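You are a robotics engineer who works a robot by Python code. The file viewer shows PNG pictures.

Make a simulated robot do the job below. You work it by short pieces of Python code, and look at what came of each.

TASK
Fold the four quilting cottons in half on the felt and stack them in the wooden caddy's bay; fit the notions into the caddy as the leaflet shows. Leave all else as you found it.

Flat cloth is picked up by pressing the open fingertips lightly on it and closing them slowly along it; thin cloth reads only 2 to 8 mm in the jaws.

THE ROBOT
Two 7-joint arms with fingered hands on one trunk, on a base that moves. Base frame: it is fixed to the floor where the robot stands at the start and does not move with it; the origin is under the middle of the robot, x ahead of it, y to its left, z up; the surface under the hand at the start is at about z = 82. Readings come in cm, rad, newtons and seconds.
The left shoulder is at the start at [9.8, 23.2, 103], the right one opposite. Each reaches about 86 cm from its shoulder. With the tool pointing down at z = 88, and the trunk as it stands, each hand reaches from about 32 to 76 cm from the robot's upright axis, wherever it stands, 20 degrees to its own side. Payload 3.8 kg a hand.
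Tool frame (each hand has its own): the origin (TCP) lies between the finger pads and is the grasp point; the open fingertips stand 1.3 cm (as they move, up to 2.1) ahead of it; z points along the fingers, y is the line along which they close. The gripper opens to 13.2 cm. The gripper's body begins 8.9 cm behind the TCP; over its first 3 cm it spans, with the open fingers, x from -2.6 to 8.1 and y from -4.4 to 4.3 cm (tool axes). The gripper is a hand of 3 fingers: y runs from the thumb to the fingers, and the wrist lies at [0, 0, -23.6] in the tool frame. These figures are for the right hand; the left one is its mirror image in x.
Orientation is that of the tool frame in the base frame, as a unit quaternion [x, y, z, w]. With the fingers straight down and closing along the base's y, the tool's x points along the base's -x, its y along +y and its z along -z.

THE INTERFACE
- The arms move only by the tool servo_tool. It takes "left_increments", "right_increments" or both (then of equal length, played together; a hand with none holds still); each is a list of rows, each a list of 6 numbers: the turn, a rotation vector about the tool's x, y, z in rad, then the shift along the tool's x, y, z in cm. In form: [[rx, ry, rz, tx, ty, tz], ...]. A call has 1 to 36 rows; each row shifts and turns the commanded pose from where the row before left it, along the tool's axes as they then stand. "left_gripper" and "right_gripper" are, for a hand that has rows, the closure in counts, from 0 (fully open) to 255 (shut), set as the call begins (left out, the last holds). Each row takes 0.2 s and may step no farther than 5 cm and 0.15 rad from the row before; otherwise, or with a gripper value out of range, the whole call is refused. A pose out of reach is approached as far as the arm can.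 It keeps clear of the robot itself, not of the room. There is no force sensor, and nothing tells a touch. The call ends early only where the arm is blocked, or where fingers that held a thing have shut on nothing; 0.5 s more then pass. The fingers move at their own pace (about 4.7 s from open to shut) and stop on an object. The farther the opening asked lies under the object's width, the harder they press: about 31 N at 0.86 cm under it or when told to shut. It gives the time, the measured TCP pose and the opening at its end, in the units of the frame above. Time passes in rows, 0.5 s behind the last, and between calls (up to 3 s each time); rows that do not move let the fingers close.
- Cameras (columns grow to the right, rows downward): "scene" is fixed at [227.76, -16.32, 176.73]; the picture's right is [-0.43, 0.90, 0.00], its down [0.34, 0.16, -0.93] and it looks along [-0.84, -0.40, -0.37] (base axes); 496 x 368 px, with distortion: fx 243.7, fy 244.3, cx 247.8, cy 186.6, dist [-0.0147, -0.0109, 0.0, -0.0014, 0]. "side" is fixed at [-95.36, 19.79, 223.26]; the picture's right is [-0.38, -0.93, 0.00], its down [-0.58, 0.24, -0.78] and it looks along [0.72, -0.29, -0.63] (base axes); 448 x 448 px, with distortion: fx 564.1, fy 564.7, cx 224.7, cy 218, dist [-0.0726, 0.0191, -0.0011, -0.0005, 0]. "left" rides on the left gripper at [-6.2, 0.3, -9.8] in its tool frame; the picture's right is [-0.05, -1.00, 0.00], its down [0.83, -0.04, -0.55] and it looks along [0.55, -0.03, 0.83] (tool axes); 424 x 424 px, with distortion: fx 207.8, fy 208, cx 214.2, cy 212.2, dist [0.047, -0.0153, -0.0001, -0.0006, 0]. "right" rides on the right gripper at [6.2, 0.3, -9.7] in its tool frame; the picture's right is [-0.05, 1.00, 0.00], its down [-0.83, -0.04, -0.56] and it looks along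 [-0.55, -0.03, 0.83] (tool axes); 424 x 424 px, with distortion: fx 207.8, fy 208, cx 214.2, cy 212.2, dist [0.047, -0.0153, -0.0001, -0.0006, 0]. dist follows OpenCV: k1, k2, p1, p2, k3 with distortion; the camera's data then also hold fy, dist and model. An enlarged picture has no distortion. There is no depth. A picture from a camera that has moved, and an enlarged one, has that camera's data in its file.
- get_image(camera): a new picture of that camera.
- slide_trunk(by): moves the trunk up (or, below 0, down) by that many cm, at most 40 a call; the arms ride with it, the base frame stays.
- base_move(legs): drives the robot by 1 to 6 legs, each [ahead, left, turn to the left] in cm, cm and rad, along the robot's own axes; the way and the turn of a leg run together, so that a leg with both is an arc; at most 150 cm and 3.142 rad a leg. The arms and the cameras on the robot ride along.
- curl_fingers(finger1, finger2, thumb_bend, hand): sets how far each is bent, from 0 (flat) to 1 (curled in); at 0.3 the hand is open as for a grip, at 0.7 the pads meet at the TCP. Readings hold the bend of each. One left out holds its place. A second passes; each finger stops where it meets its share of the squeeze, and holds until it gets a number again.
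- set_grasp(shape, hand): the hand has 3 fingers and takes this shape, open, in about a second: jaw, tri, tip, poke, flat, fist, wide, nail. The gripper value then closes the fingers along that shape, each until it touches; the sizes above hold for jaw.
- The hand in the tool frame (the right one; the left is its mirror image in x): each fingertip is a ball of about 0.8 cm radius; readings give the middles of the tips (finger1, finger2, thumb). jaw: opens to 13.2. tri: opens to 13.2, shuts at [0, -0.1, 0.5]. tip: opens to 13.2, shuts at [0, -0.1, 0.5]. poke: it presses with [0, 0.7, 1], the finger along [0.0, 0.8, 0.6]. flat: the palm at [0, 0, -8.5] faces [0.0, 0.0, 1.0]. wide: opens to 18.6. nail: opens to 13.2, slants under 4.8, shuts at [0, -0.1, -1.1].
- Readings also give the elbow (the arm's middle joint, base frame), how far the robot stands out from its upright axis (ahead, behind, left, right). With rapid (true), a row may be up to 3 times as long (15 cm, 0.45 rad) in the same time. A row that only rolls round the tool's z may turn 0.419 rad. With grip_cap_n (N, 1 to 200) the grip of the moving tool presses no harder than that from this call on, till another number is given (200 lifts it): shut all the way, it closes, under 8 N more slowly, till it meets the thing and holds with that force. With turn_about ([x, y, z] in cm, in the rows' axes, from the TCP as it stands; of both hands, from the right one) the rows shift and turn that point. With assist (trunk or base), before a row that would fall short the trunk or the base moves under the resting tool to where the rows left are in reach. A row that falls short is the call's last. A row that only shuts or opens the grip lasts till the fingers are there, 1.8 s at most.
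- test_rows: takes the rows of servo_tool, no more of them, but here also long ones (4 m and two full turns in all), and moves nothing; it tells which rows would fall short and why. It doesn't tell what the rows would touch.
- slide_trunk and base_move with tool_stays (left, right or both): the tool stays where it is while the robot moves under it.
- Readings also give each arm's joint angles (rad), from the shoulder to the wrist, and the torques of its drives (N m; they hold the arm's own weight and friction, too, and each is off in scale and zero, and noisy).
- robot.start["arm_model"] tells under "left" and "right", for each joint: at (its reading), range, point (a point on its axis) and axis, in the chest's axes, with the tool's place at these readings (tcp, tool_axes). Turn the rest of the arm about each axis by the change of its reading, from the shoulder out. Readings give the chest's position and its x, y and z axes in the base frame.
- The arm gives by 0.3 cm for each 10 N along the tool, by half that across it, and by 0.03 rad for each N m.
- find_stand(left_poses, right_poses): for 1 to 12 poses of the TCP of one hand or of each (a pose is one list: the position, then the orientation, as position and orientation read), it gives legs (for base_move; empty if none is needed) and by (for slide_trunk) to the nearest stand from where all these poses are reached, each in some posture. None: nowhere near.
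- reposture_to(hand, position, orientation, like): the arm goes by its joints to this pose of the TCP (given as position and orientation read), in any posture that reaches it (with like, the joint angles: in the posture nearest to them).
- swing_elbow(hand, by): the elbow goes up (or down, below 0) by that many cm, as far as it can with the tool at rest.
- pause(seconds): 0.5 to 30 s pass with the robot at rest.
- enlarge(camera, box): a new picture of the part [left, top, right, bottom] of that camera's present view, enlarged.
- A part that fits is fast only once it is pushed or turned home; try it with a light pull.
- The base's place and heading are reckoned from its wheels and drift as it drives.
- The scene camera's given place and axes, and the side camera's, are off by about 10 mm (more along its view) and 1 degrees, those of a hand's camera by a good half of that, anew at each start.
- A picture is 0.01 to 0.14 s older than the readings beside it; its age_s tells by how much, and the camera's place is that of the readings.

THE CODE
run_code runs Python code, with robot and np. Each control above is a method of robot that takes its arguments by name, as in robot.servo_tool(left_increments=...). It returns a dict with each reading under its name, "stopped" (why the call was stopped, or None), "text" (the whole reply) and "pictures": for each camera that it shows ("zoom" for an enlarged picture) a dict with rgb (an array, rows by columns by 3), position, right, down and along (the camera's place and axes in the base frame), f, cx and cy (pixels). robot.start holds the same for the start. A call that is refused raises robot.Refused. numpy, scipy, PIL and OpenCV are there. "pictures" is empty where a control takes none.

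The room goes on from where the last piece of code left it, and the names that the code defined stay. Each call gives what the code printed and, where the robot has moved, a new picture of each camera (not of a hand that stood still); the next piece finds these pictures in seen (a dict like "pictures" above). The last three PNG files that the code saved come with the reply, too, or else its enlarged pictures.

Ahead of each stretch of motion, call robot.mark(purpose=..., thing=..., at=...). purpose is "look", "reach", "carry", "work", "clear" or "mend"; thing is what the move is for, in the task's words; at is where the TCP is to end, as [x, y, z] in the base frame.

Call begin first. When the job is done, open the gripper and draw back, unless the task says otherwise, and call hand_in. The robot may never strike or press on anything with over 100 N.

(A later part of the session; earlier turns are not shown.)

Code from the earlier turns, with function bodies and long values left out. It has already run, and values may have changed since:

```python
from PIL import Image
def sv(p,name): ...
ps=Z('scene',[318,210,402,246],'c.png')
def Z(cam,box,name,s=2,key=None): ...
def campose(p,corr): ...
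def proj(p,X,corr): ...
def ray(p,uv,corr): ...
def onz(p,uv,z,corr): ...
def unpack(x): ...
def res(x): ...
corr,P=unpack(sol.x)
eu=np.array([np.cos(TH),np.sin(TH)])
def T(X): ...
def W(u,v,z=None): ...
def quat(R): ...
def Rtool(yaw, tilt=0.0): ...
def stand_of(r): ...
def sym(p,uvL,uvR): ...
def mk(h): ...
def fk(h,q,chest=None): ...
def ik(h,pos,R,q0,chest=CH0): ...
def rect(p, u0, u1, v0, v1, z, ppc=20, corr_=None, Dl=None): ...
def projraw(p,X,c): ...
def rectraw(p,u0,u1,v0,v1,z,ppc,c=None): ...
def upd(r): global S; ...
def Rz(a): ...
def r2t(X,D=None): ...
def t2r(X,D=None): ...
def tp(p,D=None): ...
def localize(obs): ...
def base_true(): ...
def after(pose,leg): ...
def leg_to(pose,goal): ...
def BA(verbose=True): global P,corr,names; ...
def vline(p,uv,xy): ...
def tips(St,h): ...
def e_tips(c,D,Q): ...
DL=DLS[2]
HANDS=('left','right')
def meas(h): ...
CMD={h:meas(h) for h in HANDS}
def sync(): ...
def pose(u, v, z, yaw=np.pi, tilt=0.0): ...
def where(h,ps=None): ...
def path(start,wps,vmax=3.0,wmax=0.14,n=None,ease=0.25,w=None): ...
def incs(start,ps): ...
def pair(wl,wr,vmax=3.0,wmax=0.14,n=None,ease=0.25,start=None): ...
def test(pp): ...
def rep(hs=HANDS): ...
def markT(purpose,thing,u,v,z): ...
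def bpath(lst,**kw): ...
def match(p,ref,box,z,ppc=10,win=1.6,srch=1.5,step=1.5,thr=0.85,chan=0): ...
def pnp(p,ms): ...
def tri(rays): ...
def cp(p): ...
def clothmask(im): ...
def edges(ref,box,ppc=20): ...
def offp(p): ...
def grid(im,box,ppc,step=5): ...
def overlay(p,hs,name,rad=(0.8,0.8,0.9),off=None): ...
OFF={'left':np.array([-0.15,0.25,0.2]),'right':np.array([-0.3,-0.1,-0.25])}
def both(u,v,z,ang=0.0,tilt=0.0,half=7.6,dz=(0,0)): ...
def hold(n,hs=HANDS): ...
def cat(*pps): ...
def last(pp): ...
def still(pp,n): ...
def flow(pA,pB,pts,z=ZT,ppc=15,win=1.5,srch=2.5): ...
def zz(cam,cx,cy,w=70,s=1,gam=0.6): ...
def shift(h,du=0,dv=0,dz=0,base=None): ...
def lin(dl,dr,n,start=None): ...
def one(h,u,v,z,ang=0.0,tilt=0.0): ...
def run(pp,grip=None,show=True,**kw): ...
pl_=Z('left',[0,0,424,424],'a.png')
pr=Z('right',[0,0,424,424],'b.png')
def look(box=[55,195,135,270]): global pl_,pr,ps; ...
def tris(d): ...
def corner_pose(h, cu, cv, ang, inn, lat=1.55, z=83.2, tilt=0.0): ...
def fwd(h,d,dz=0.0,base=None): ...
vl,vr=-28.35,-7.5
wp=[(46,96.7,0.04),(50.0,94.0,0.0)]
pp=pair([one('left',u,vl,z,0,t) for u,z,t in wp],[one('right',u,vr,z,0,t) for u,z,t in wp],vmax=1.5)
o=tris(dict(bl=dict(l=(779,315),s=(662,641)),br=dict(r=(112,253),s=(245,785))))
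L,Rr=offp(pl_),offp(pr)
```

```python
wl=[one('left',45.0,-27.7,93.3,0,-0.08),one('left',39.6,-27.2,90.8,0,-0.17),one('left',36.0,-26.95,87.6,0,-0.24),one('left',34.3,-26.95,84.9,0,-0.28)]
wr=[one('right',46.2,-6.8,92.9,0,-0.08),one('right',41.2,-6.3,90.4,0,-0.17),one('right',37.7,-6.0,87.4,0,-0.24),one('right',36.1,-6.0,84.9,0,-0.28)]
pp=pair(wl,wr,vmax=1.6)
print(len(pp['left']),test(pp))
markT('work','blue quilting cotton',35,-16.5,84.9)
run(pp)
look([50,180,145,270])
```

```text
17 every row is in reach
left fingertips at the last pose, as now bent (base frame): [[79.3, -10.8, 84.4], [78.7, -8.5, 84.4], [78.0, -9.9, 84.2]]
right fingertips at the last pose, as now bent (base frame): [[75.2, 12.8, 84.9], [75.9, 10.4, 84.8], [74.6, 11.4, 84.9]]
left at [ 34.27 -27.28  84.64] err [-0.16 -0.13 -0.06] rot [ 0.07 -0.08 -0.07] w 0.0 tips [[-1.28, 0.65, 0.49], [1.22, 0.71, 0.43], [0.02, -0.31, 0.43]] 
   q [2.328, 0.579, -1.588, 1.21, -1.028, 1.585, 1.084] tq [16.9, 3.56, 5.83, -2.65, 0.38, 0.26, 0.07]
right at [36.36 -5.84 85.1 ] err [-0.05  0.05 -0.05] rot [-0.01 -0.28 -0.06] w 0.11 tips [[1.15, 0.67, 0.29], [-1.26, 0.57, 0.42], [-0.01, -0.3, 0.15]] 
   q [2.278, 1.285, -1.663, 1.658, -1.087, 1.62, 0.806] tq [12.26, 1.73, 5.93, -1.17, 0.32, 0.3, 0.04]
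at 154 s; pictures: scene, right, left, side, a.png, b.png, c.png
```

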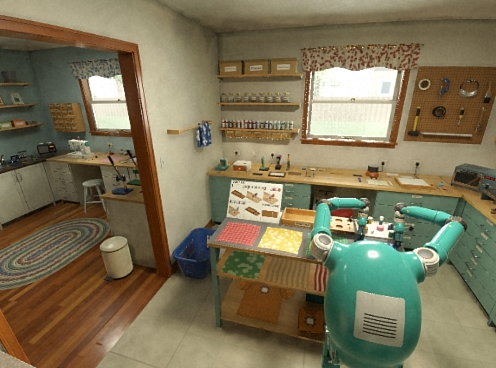

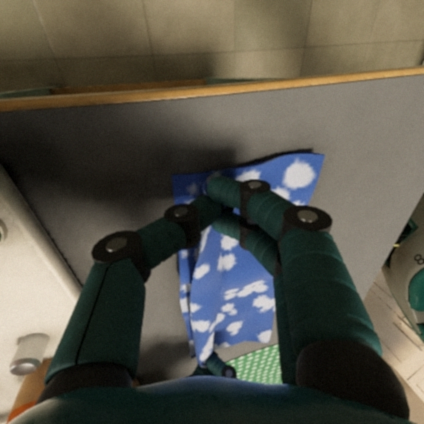

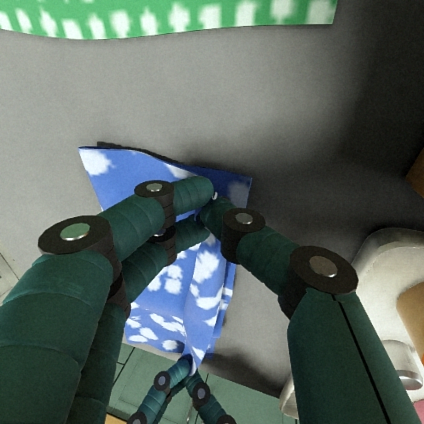

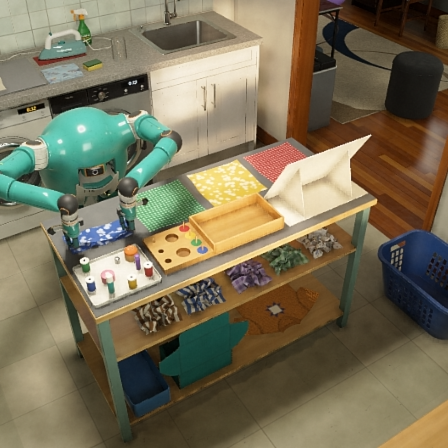

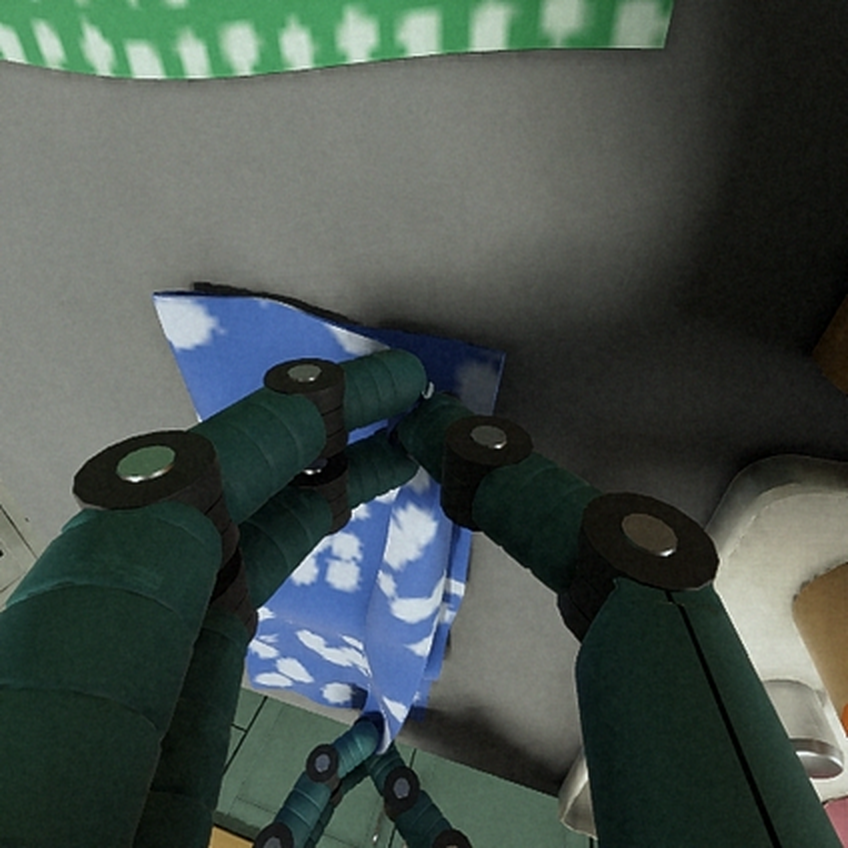

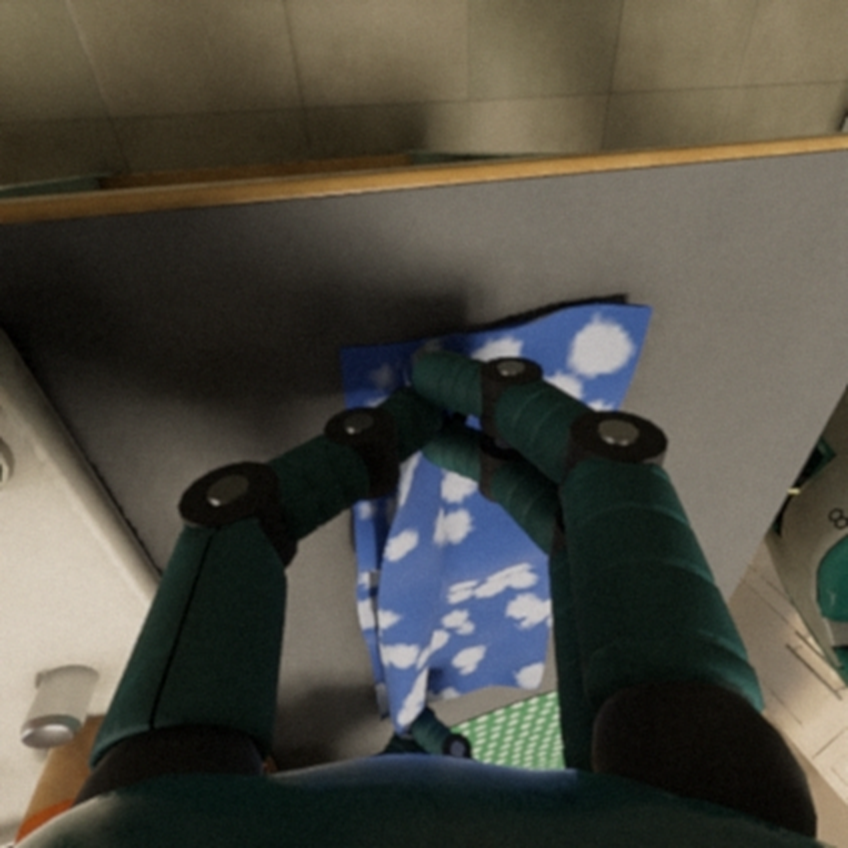

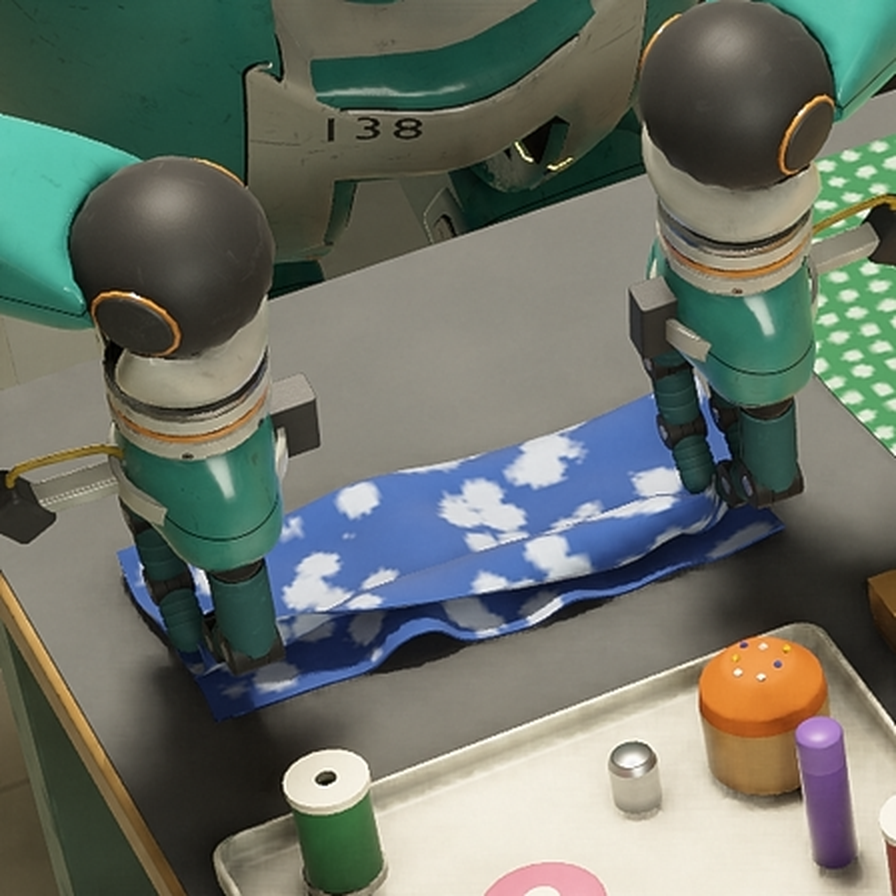

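```python
o=tris(dict(bl=dict(l=(505,354),s=(783,527)),br=dict(r=(342,349),s=(219,720)),cr=dict(r=(651,308),s=(119,553))))
L,Rr=offp(pl_),offp(pr)
print('crease left',T(onz(L,(153,294),83.6,corr)),T(onz(L,(153,294),83.2,corr)))
for uv in [(520,541),(400,578),(620,513)]:
    for z in [83.5,84.5,85.5,86.5]:
        X=onz(ps,uv,z,corr); print(uv,T(X),proj(L,X,corr).round(),proj(Rr,X,corr).round())
for uv in [(520,592),(400,607),(620,567)]:
    for z in [83.0,83.5,84.5]:
        X=onz(ps,uv,z,corr); print('bend',uv,T(X),proj(L,X,corr).round(),proj(Rr,X,corr).round())
```

```text
bl [ 32.4  -28.37  82.72] [0.07, 0.07]
br [34.18 -4.57 82.  ] [0.04, 0.04]
cr [45.01 -4.38 83.1 ] [0.12, 0.12]
crease left [ 42.46 -29.05  83.6 ] [ 42.9  -28.88  83.2 ]
(520, 541) [ 36.44 -18.45  83.5 ] [364. 580.] [438. 615.]
(520, 541) [ 35.26 -18.11  84.5 ] [383. 615.] [420. 637.]
(520, 541) [ 34.08 -17.77  85.5 ] [405. 654.] [399. 662.]
(520, 541) [ 32.9  -17.44  86.5 ] [429. 698.] [375. 690.]
(400, 578) [ 36.82 -13.41  83.5 ] [361. 647.] [442. 543.]
(400, 578) [ 35.64 -13.1   84.5 ] [377. 680.] [421. 564.]
(400, 578) [ 34.46 -12.8   85.5 ] [395. 716.] [397. 589.]
(400, 578) [ 33.27 -12.5   86.5 ] [415. 755.] [368. 617.]
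(620, 513) [ 35.95 -22.65  83.5 ] [373. 504.] [433. 662.]
(620, 513) [ 34.77 -22.28  84.5 ] [396. 542.] [416. 685.]
(620, 513) [ 33.59 -21.91  85.5 ] [422. 584.] [397. 709.]
(620, 513) [ 32.42 -21.54  86.5 ] [452. 633.] [376. 738.]
bend (520, 592) [ 34.01 -17.39  83.  ] [425. 601.] [385. 607.]
bend (520, 592) [ 33.43 -17.23  83.5 ] [436. 618.] [375. 618.]
bend (520, 592) [ 32.27 -16.9   84.5 ] [458. 655.] [351. 642.]
bend (400, 607) [ 35.7  -12.89  83.  ] [387. 650.] [413. 533.]
bend (400, 607) [ 35.12 -12.74  83.5 ] [396. 666.] [402. 543.]
bend (400, 607) [ 33.95 -12.45  84.5 ] [413. 699.] [377. 565.]
bend (620, 567) [ 33.33 -21.47  83.  ] [449. 536.] [381. 657.]
bend (620, 567) [ 32.75 -21.29  83.5 ] [461. 554.] [371. 668.]
bend (620, 567) [ 31.6  -20.93  84.5 ] [489. 594.] [350. 692.]
at 154 s; pictures: none, as the robot has not moved
```

```python
markT('clear','blue quilting cotton',33,-16.5,89)
wl=[one('left',33.6,-26.95,85.2,0,-0.22),one('left',32.3,-26.95,86.6,0,-0.12),one('left',32.3,-26.95,89.5,0,-0.03)]
wr=[one('right',35.4,-6.0,85.2,0,-0.22),one('right',34.1,-6.0,86.6,0,-0.12),one('right',34.1,-6.0,89.5,0,-0.03)]
pp=cat(hold(4),pair(wl,wr,vmax=1.0))
print(len(pp['left']))
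run(pp,190)
look([50,180,145,270])
```

```text
12
left at [ 32.27 -27.26  89.32] err [-0.16 -0.1   0.02] rot [-0.17 -0.1  -0.04] w 3.44 tips [[-1.18, 2.53, 0.6], [1.17, 2.54, 0.47], [-0.04, -2.64, 0.44]] 
   q [2.45, 0.653, -1.592, 1.363, -1.161, 1.503, 1.19] tq [16.63, 2.89, 6.09, -3.39, 0.23, 0.19, 0.06]
right at [34.34 -5.86 89.66] err [-0.07  0.03 -0.09] rot [ 0.23 -0.23 -0.03] w 3.33 tips [[1.21, 2.43, 0.59], [-1.19, 2.5, 0.52], [-0.01, -2.66, 0.43]] 
   q [2.367, 1.374, -1.602, 1.785, -1.215, 1.562, 0.89] tq [11.43, 0.88, 6.62, -1.87, 0.14, 0.12, 0.03]
at 158 s; pictures: scene, right, left, side, a.png, b.png, c.png
```

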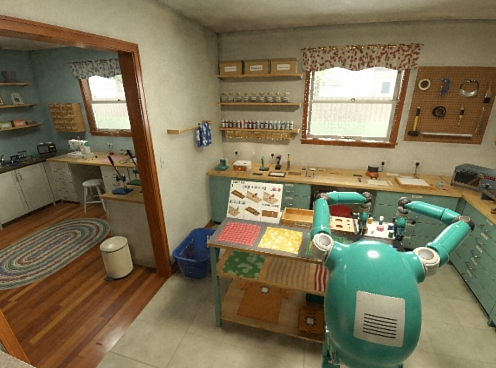

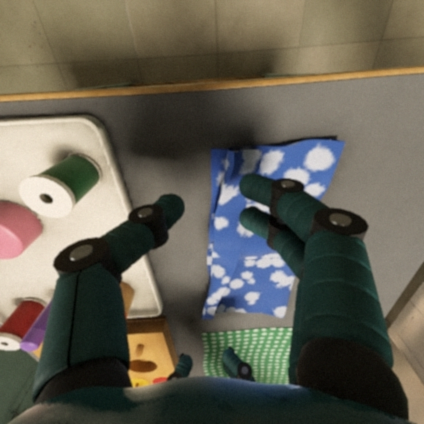

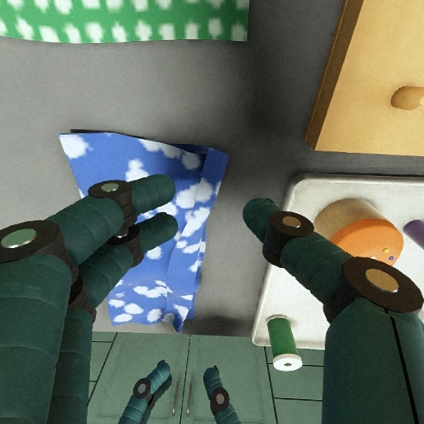

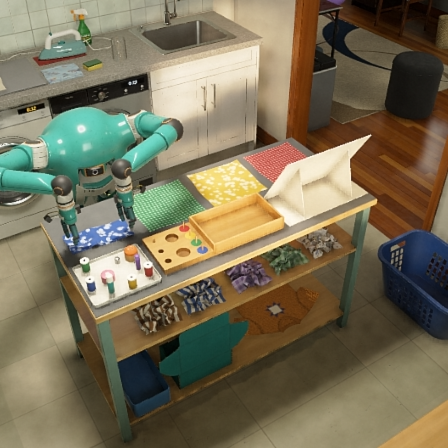

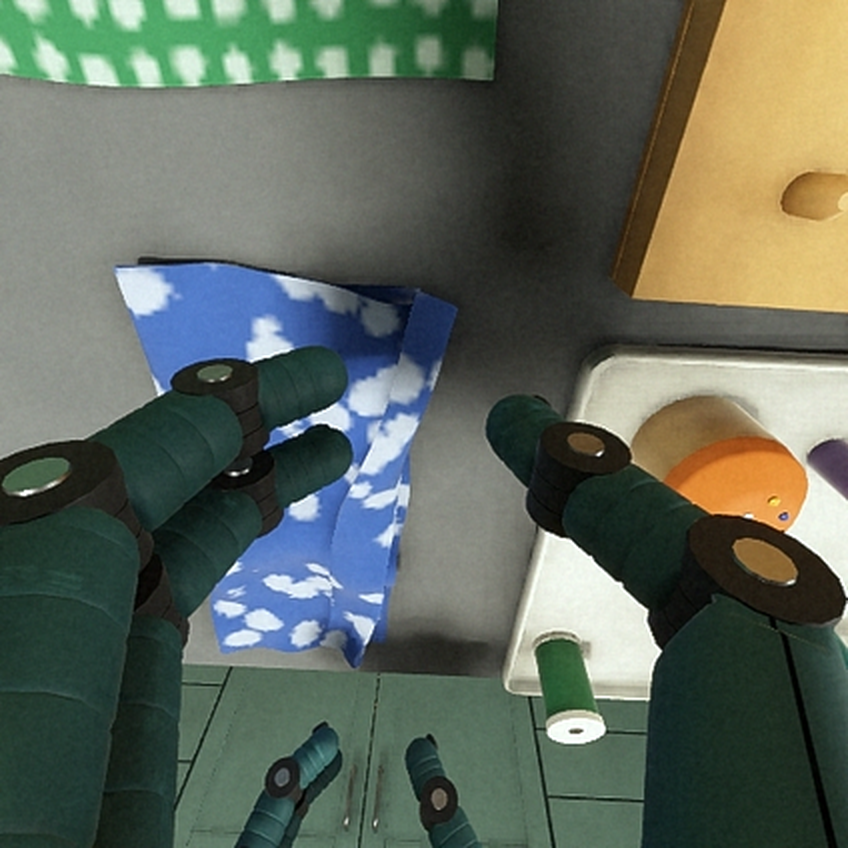

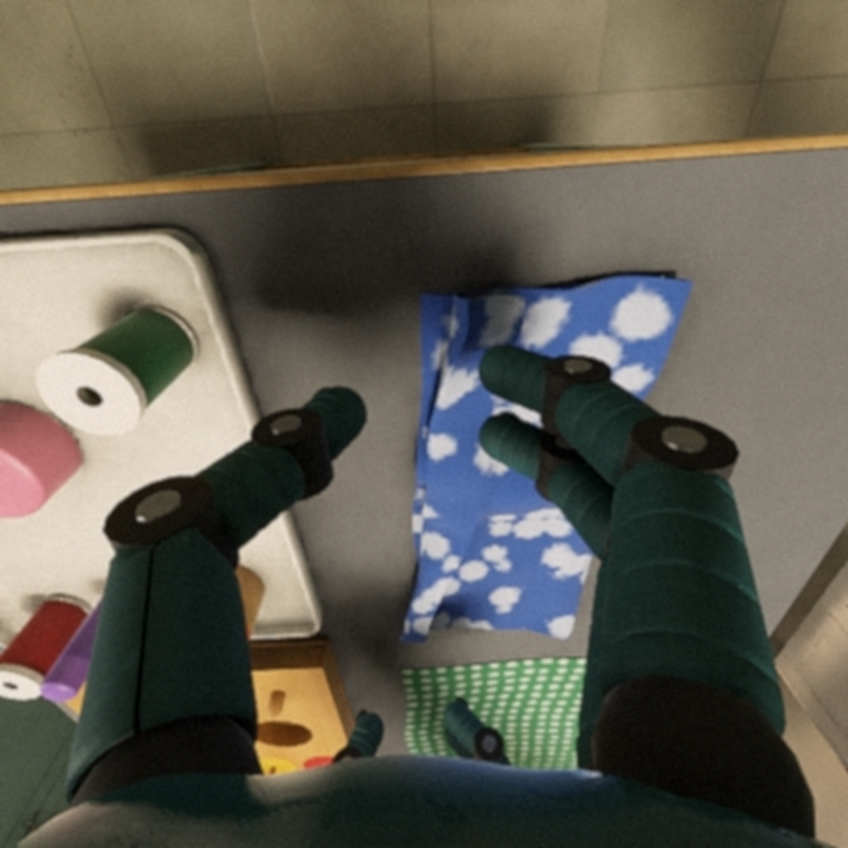

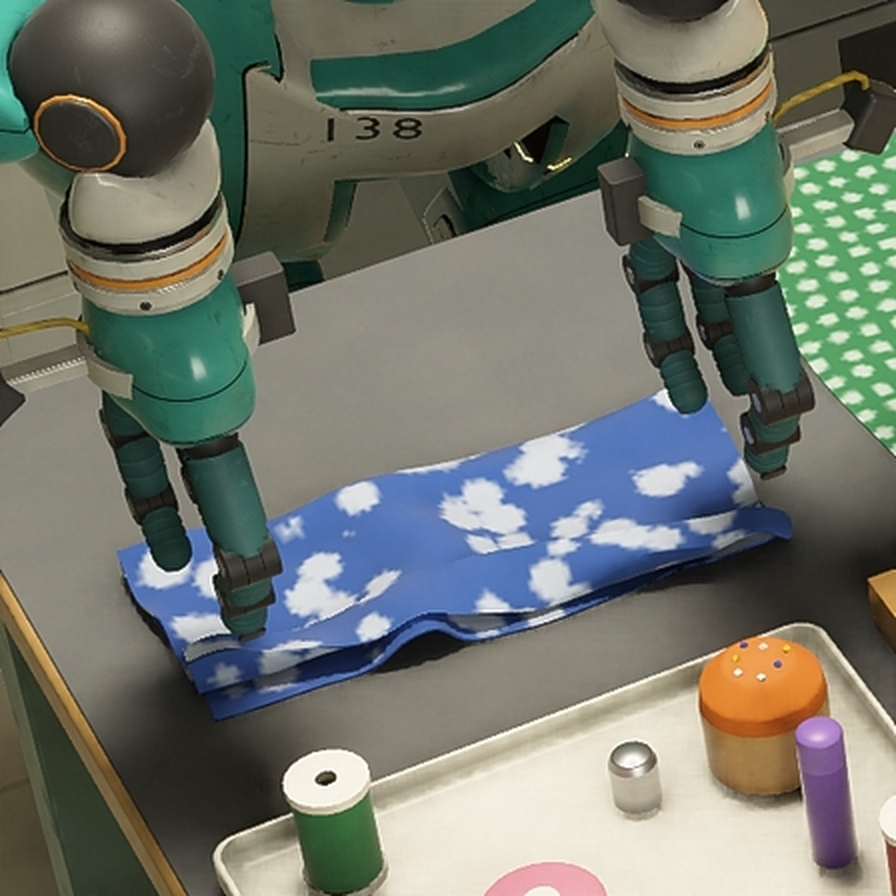

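```python
L,Rr=offp(pl_),offp(pr)
o=tris(dict(cr=dict(r=(691,282),s=(119,553)),cl=dict(l=(115,267),r=(568,638)),fl=dict(l=(459,309),s=(791,540)),br=dict(r=(421,294),s=(219,720))))
for uv in [(140,548),(285,510),(360,480),(450,457),(560,430),(620,410),(660,394)]:
    print(uv,T(onz(ps,uv,83.3,corr)))
for uv in [(115,267),(135,330),(155,390),(215,600)]: print('l',uv,T(onz(L,uv,83.3,corr)))
for uv in [(691,282),(672,335),(652,385),(590,565),(575,620)]: print('r',uv,T(onz(Rr,uv,83.1,corr)))
im=rect(ps,28,50,-33,0,82.8,ppc=26); Image.fromarray(im).save('a.png')
p,im=zz('left',215,175,70); Image.fromarray(im).resize((848,848),Image.LANCZOS).save('b.png')
p,im=zz('right',230,165,70); Image.fromarray(im).resize((848,848),Image.LANCZOS).save('c.png')
```

```text
cr [45.09 -4.4  82.95] [0.07, 0.07]
cl [ 42.88 -29.03  83.54] [0.14, 0.14]
fl [ 30.93 -28.06  83.24] [0.01, 0.01]
br [34.16 -4.53 82.  ] [0.0, 0.0]
(140, 548) [44.47 -5.08 83.3 ]
(285, 510) [ 43.67 -11.01  83.3 ]
(360, 480) [ 43.89 -14.35  83.3 ]
(450, 457) [ 43.34 -18.11  83.3 ]
(560, 430) [ 42.6  -22.73  83.3 ]
(620, 410) [ 42.52 -25.42  83.3 ]
(660, 394) [ 42.64 -27.3   83.3 ]
l (115, 267) [ 42.88 -28.98  83.3 ]
l (135, 330) [ 42.95 -26.7   83.3 ]
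l (155, 390) [ 42.98 -24.16  83.3 ]
l (215, 600) [ 43.73 -10.21  83.3 ]
r (691, 282) [45.02 -4.43 83.1 ]
r (672, 335) [44.84 -6.66 83.1 ]
r (652, 385) [44.54 -9.08 83.1 ]
r (590, 565) [ 43.63 -21.8   83.1 ]
r (575, 620) [ 43.49 -27.73  83.1 ]
at 158 s; pictures: a.png, b.png, c.png
```

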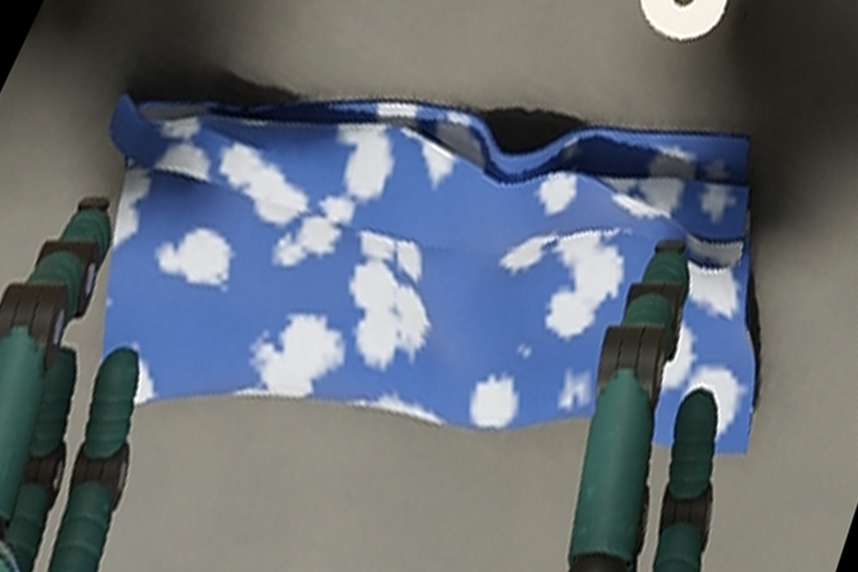

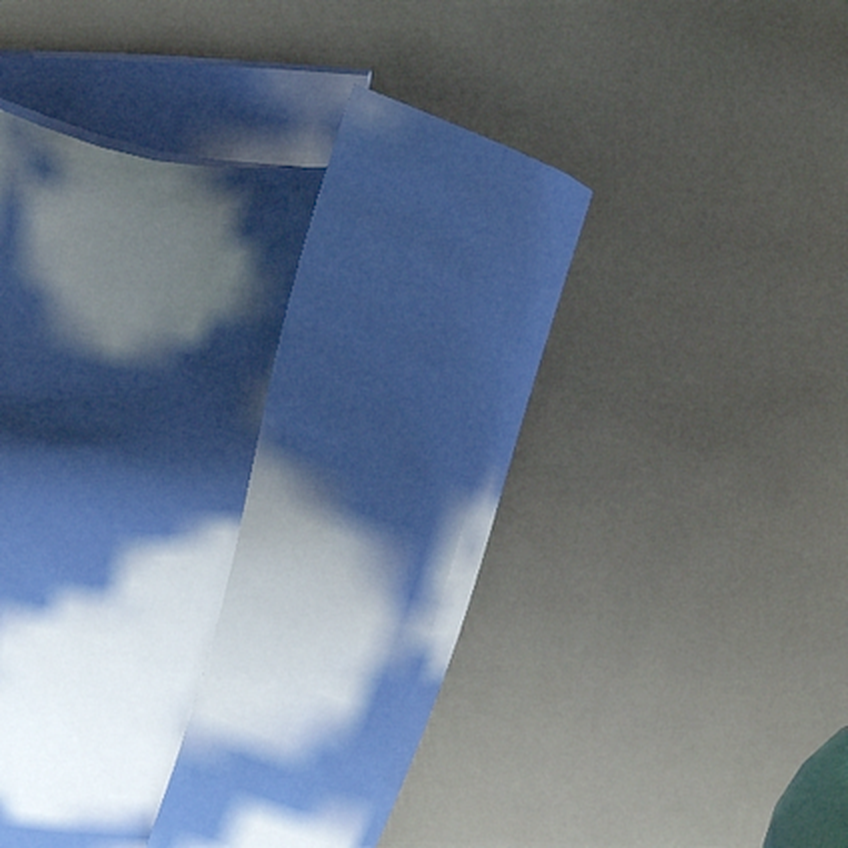

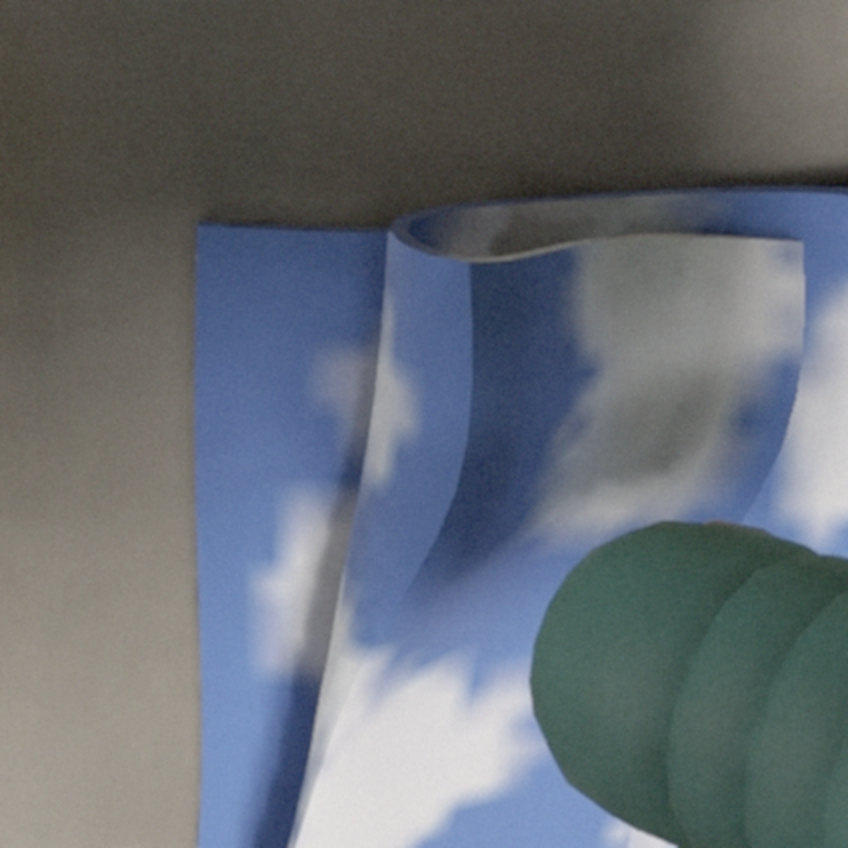

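```python
gl=corner_pose('left',42.92,-29.0,-0.04,1.25,lat=1.9,z=83.28,tilt=0.035)
gr=corner_pose('right',45.05,-4.42,-0.10,1.25,lat=1.7,z=83.28,tilt=0.035)
print(where('left',gl),where('right',gr))
up=lambda g,dz,du=0:(g[0]+Rz(-DL[2])@np.array([*(du*eu),dz]),g[1])
pp=pair([up(gl,4.2,-1.5),up(gl,2.2,0.1),gl],[up(gr,4.2,-1.5),up(gr,2.2,0.1),gr],vmax=2.0)
print(len(pp['left']),test(pp))
markT('reach','folded blue quilting cotton',42.7,-16.7,83.3)
run(pp,196)
look([50,180,145,270])
```

```text
[ 41.9  -27.3   83.08] [43.94 -5.89 83.53]
10 every row is in reach
left fingertips at the last pose, as now bent (base frame): [[88.1, -8.7, 82.4], [87.6, -6.4, 82.4], [82.9, -8.6, 82.8]]
right fingertips at the last pose, as now bent (base frame): [[84.5, 14.9, 82.8], [84.8, 12.5, 82.9], [79.6, 12.9, 83.2]]
left at [ 41.82 -27.39  83.2 ] err [-0.06 -0.1   0.12] rot [-0.09 -0.06 -0.1 ] w 3.15 tips [[-1.18, 2.25, 0.55], [1.22, 2.36, 0.5], [-0.03, -2.44, 0.38]] 
   q [2.45, 0.728, -1.648, 1.861, -1.3, 1.29, 1.546] tq [13.21, 2.55, 5.88, -3.3, 0.03, 0.01, 0.04]
right at [44.01 -5.82 83.55] err [0.05 0.08 0.02] rot [ 0.26 -0.22  0.23] w 3.09 tips [[1.24, 2.41, 0.48], [-1.14, 2.28, 0.55], [-0.04, -2.49, 0.41]] 
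   q [2.323, 1.574, -1.655, 2.278, -1.368, 1.382, 1.255] tq [7.42, -0.05, 5.54, -0.98, -0.02, -0.11, 0.02]
at 160 s; pictures: scene, right, left, side, a.png, b.png, c.png
```

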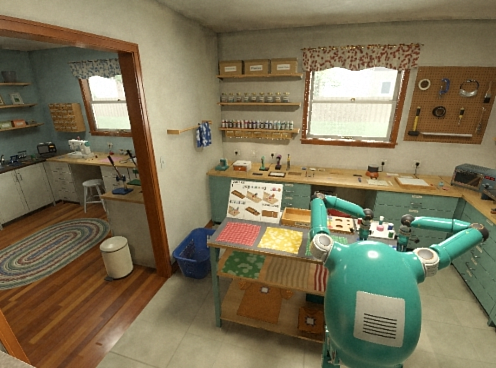

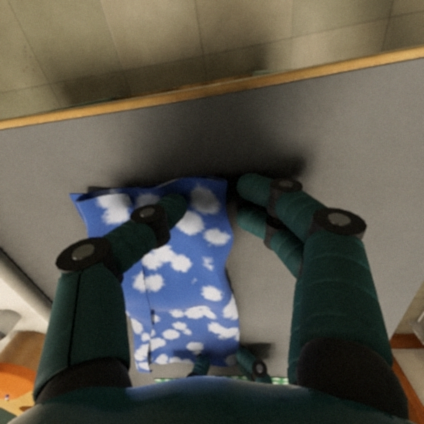

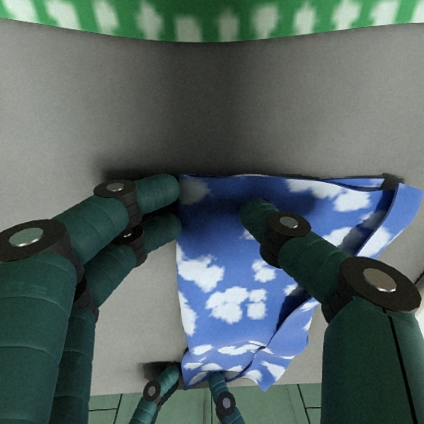

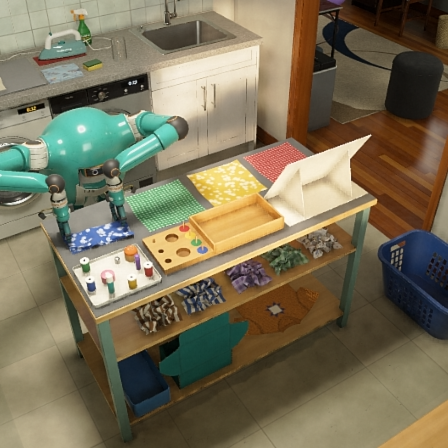

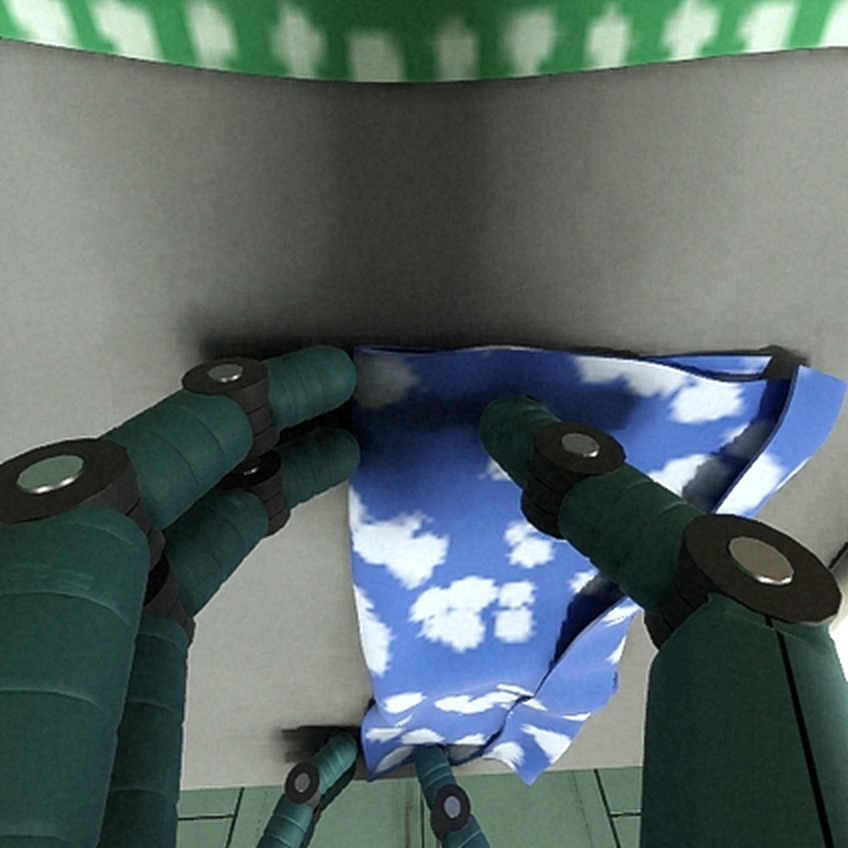

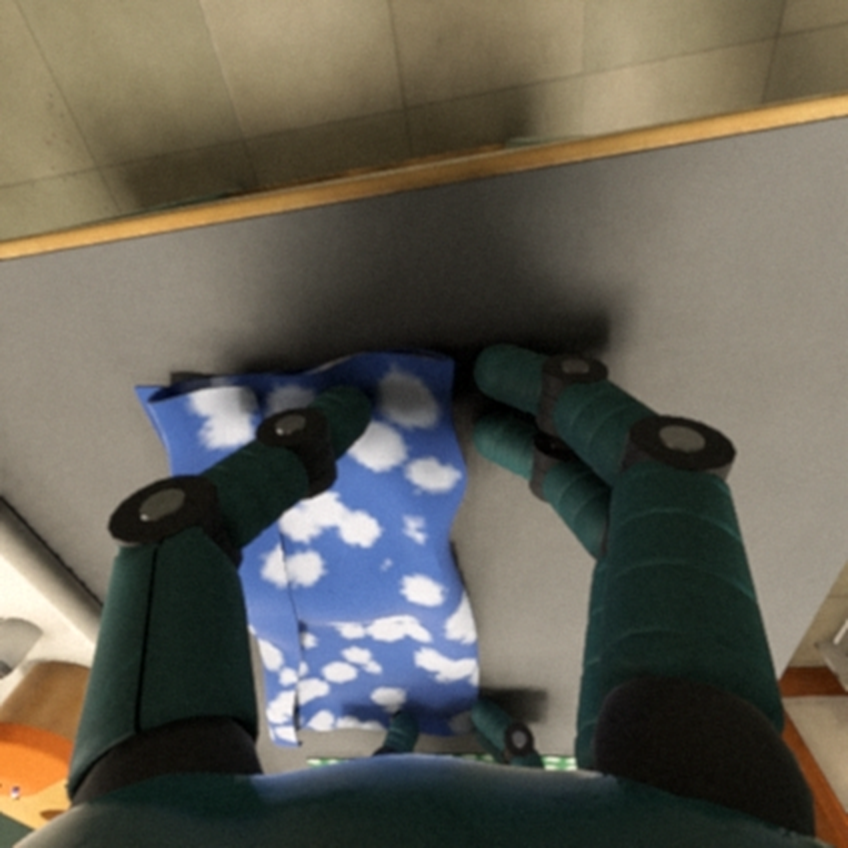

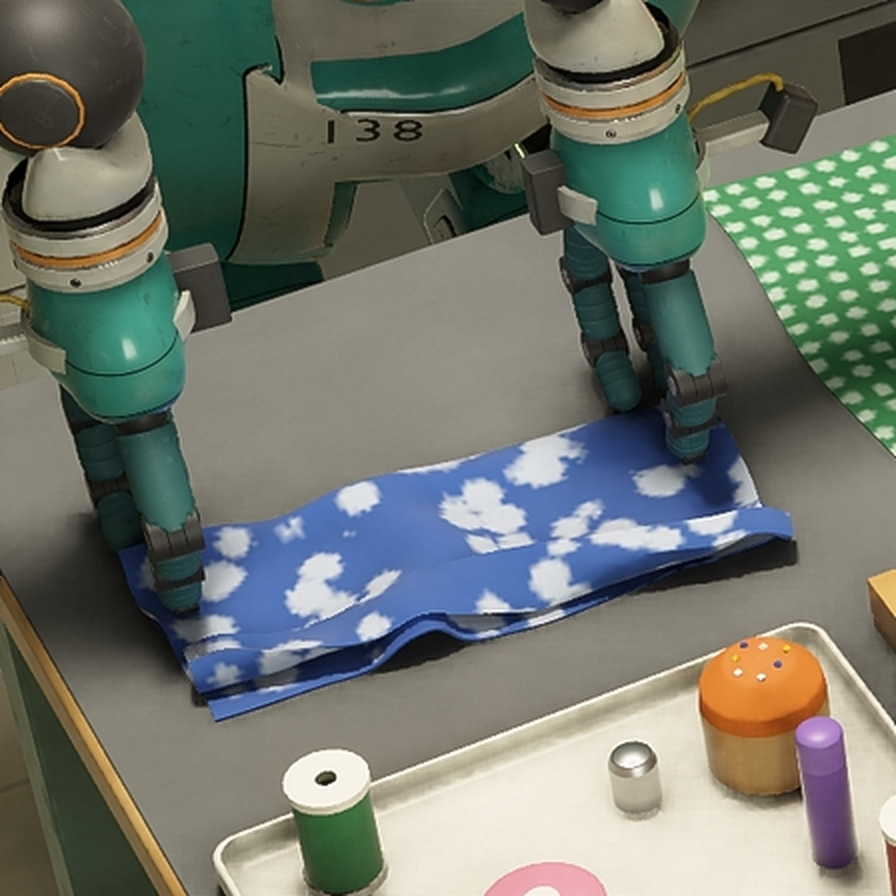

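```python
dzs={'left':0.0,'right':-0.1}; fw={'left':0.8,'right':1.1}
pp={h:[fwd(h,fw[h]*min(1,(i+1)/5),dzs[h]) for i in range(7)] for h in HANDS}
run(pp,255)
pp=lin((0,0.2,4),(0,-0.2,4),5)
markT('carry','folded blue quilting cotton',42,-16.7,87.3)
run(pp)
look([50,180,145,270])
```

```text
left at [ 41.11 -27.3   83.26] err [ 0.02 -0.02  0.18] rot [-0.1  -0.06 -0.26] w 0.0 tips [[-1.16, 0.65, 0.67], [1.2, 0.56, 0.62], [-0.01, -1.34, 0.46]] 
   q [2.443, 0.723, -1.648, 1.831, -1.299, 1.295, 1.522] tq [12.76, 2.99, 4.81, -3.32, -0.3, -0.1, 0.05]
right at [43.06 -5.75 83.62] err [0.21 0.09 0.19] rot [ 0.26 -0.22  0.23] w 0.0 tips [[1.16, 0.64, 0.67], [-1.23, 0.38, 0.61], [0.04, -1.38, 0.42]] 
   q [2.346, 1.557, -1.691, 2.239, -1.363, 1.372, 1.229] tq [7.43, -0.41, 4.52, -2.06, -0.79, -0.37, 0.05]
left at [ 41.02 -27.14  87.11] err [-0.05 -0.09  0.03] rot [-0.09 -0.06 -0.1 ] w 0.0 tips [[-1.17, 0.18, 0.48], [1.2, 0.42, 0.57], [-0.02, -0.92, 0.29]] 
   q [2.506, 0.74, -1.618, 1.805, -1.223, 1.347, 1.487] tq [13.98, 2.77, 5.83, -3.42, -0.01, 0.12, 0.12]
right at [42.85 -5.95 87.39] err [-0.    0.03 -0.04] rot [ 0.26 -0.22  0.23] w 0.0 tips [[1.23, 0.25, 0.51], [-1.21, 0.31, 0.53], [0.06, -1.0, 0.31]] 
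   q [2.402, 1.562, -1.632, 2.208, -1.281, 1.456, 1.21] tq [8.33, -0.74, 5.77, -1.06, -0.09, -0.05, 0.07]
at 164 s; pictures: scene, right, left, side, a.png, b.png, c.png
```

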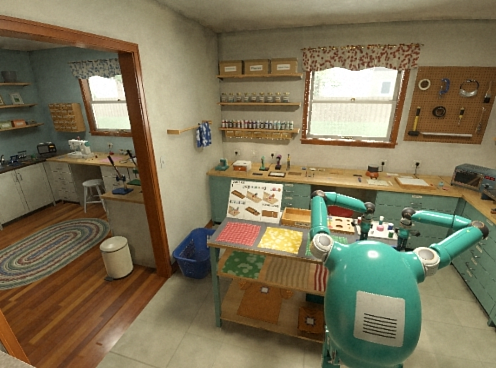

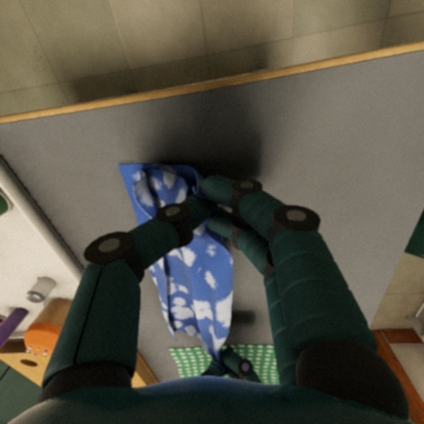

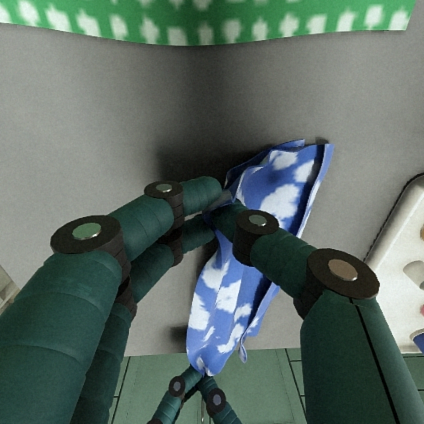

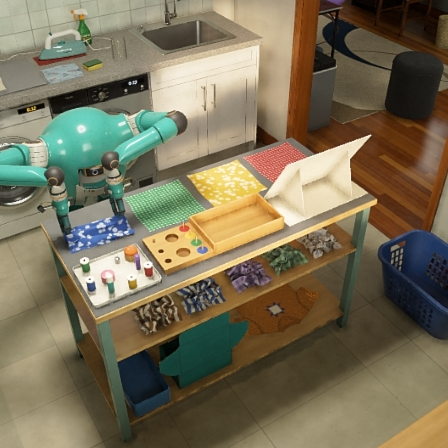

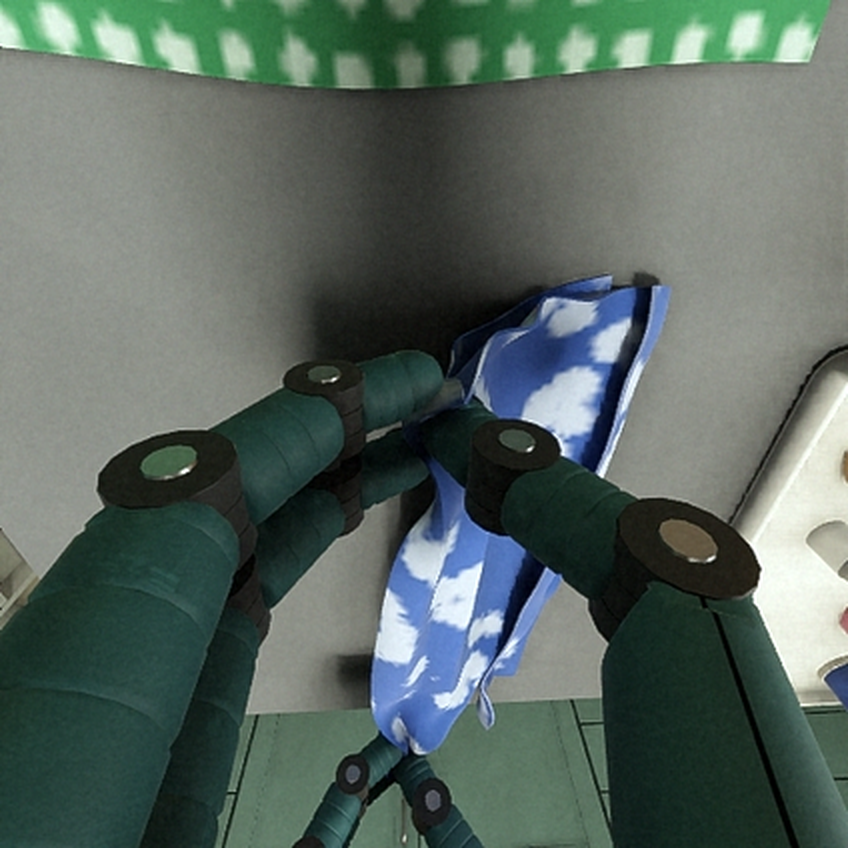

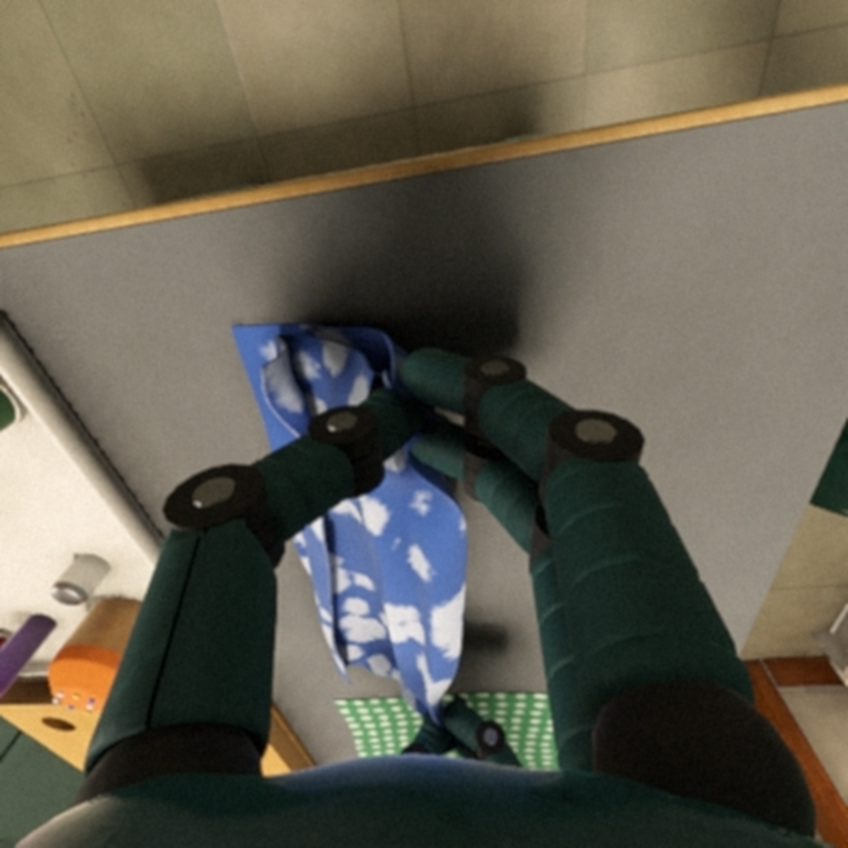

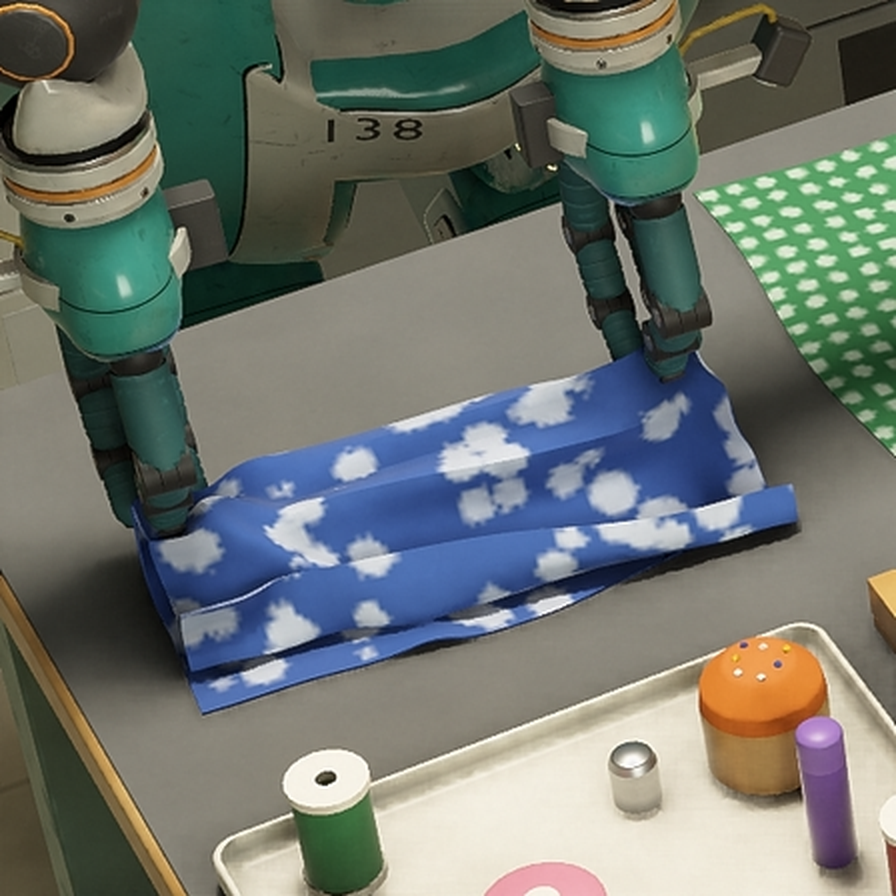

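```python
print(where('left',CMD['left'])+OFF['left'],where('right',CMD['right'])+OFF['right'])
dist=np.linalg.norm(CMD['left'][0]-CMD['right'][0]); print(dist)
wl=[one('left',39.5,-26.9,93.5,-0.03,0.06),one('left',37.0,-28.6,101.5,0,0.12)]
wr=[one('right',40.7,-6.2,93.5,-0.06,0.06),one('right',37.0,-7.85,101.5,0,0.12)]
print(np.linalg.norm(wl[-1][0]-wr[-1][0]))
pp=pair(wl,wr,vmax=2.0); print(len(pp['left']))
markT('carry','folded blue quilting cotton',37,-18,101.5)
run(pp)
look([50,150,160,260])
```

```text
[ 40.95 -26.82  87.28] [42.54 -6.08 87.18]
21.167546818279476
21.105331080084966
11
left at [ 37.06 -28.83 101.31] err [-0.09 -0.    0.01] rot [ 0.23  0.02 -0.26] w 0.0 tips [[-1.17, 0.18, 0.48], [1.2, 0.42, 0.57], [-0.02, -0.92, 0.29]] 
   q [2.674, 0.796, -1.508, 1.566, -1.115, 1.604, 1.332] tq [13.51, 2.93, 5.51, -4.22, -0.02, 0.04, 0.08]
right at [ 37.32  -7.66 101.68] err [-0.01  0.09 -0.07] rot [-0.13 -0.37 -0.  ] w 0.0 tips [[1.23, 0.25, 0.51], [-1.21, 0.31, 0.53], [0.06, -1.0, 0.31]] 
   q [2.602, 1.417, -1.497, 1.845, -1.143, 1.721, 1.004] tq [10.12, -0.98, 5.91, -1.57, -0.07, 0.02, 0.11]
at 167 s; pictures: scene, right, left, side, a.png, b.png, c.png
```

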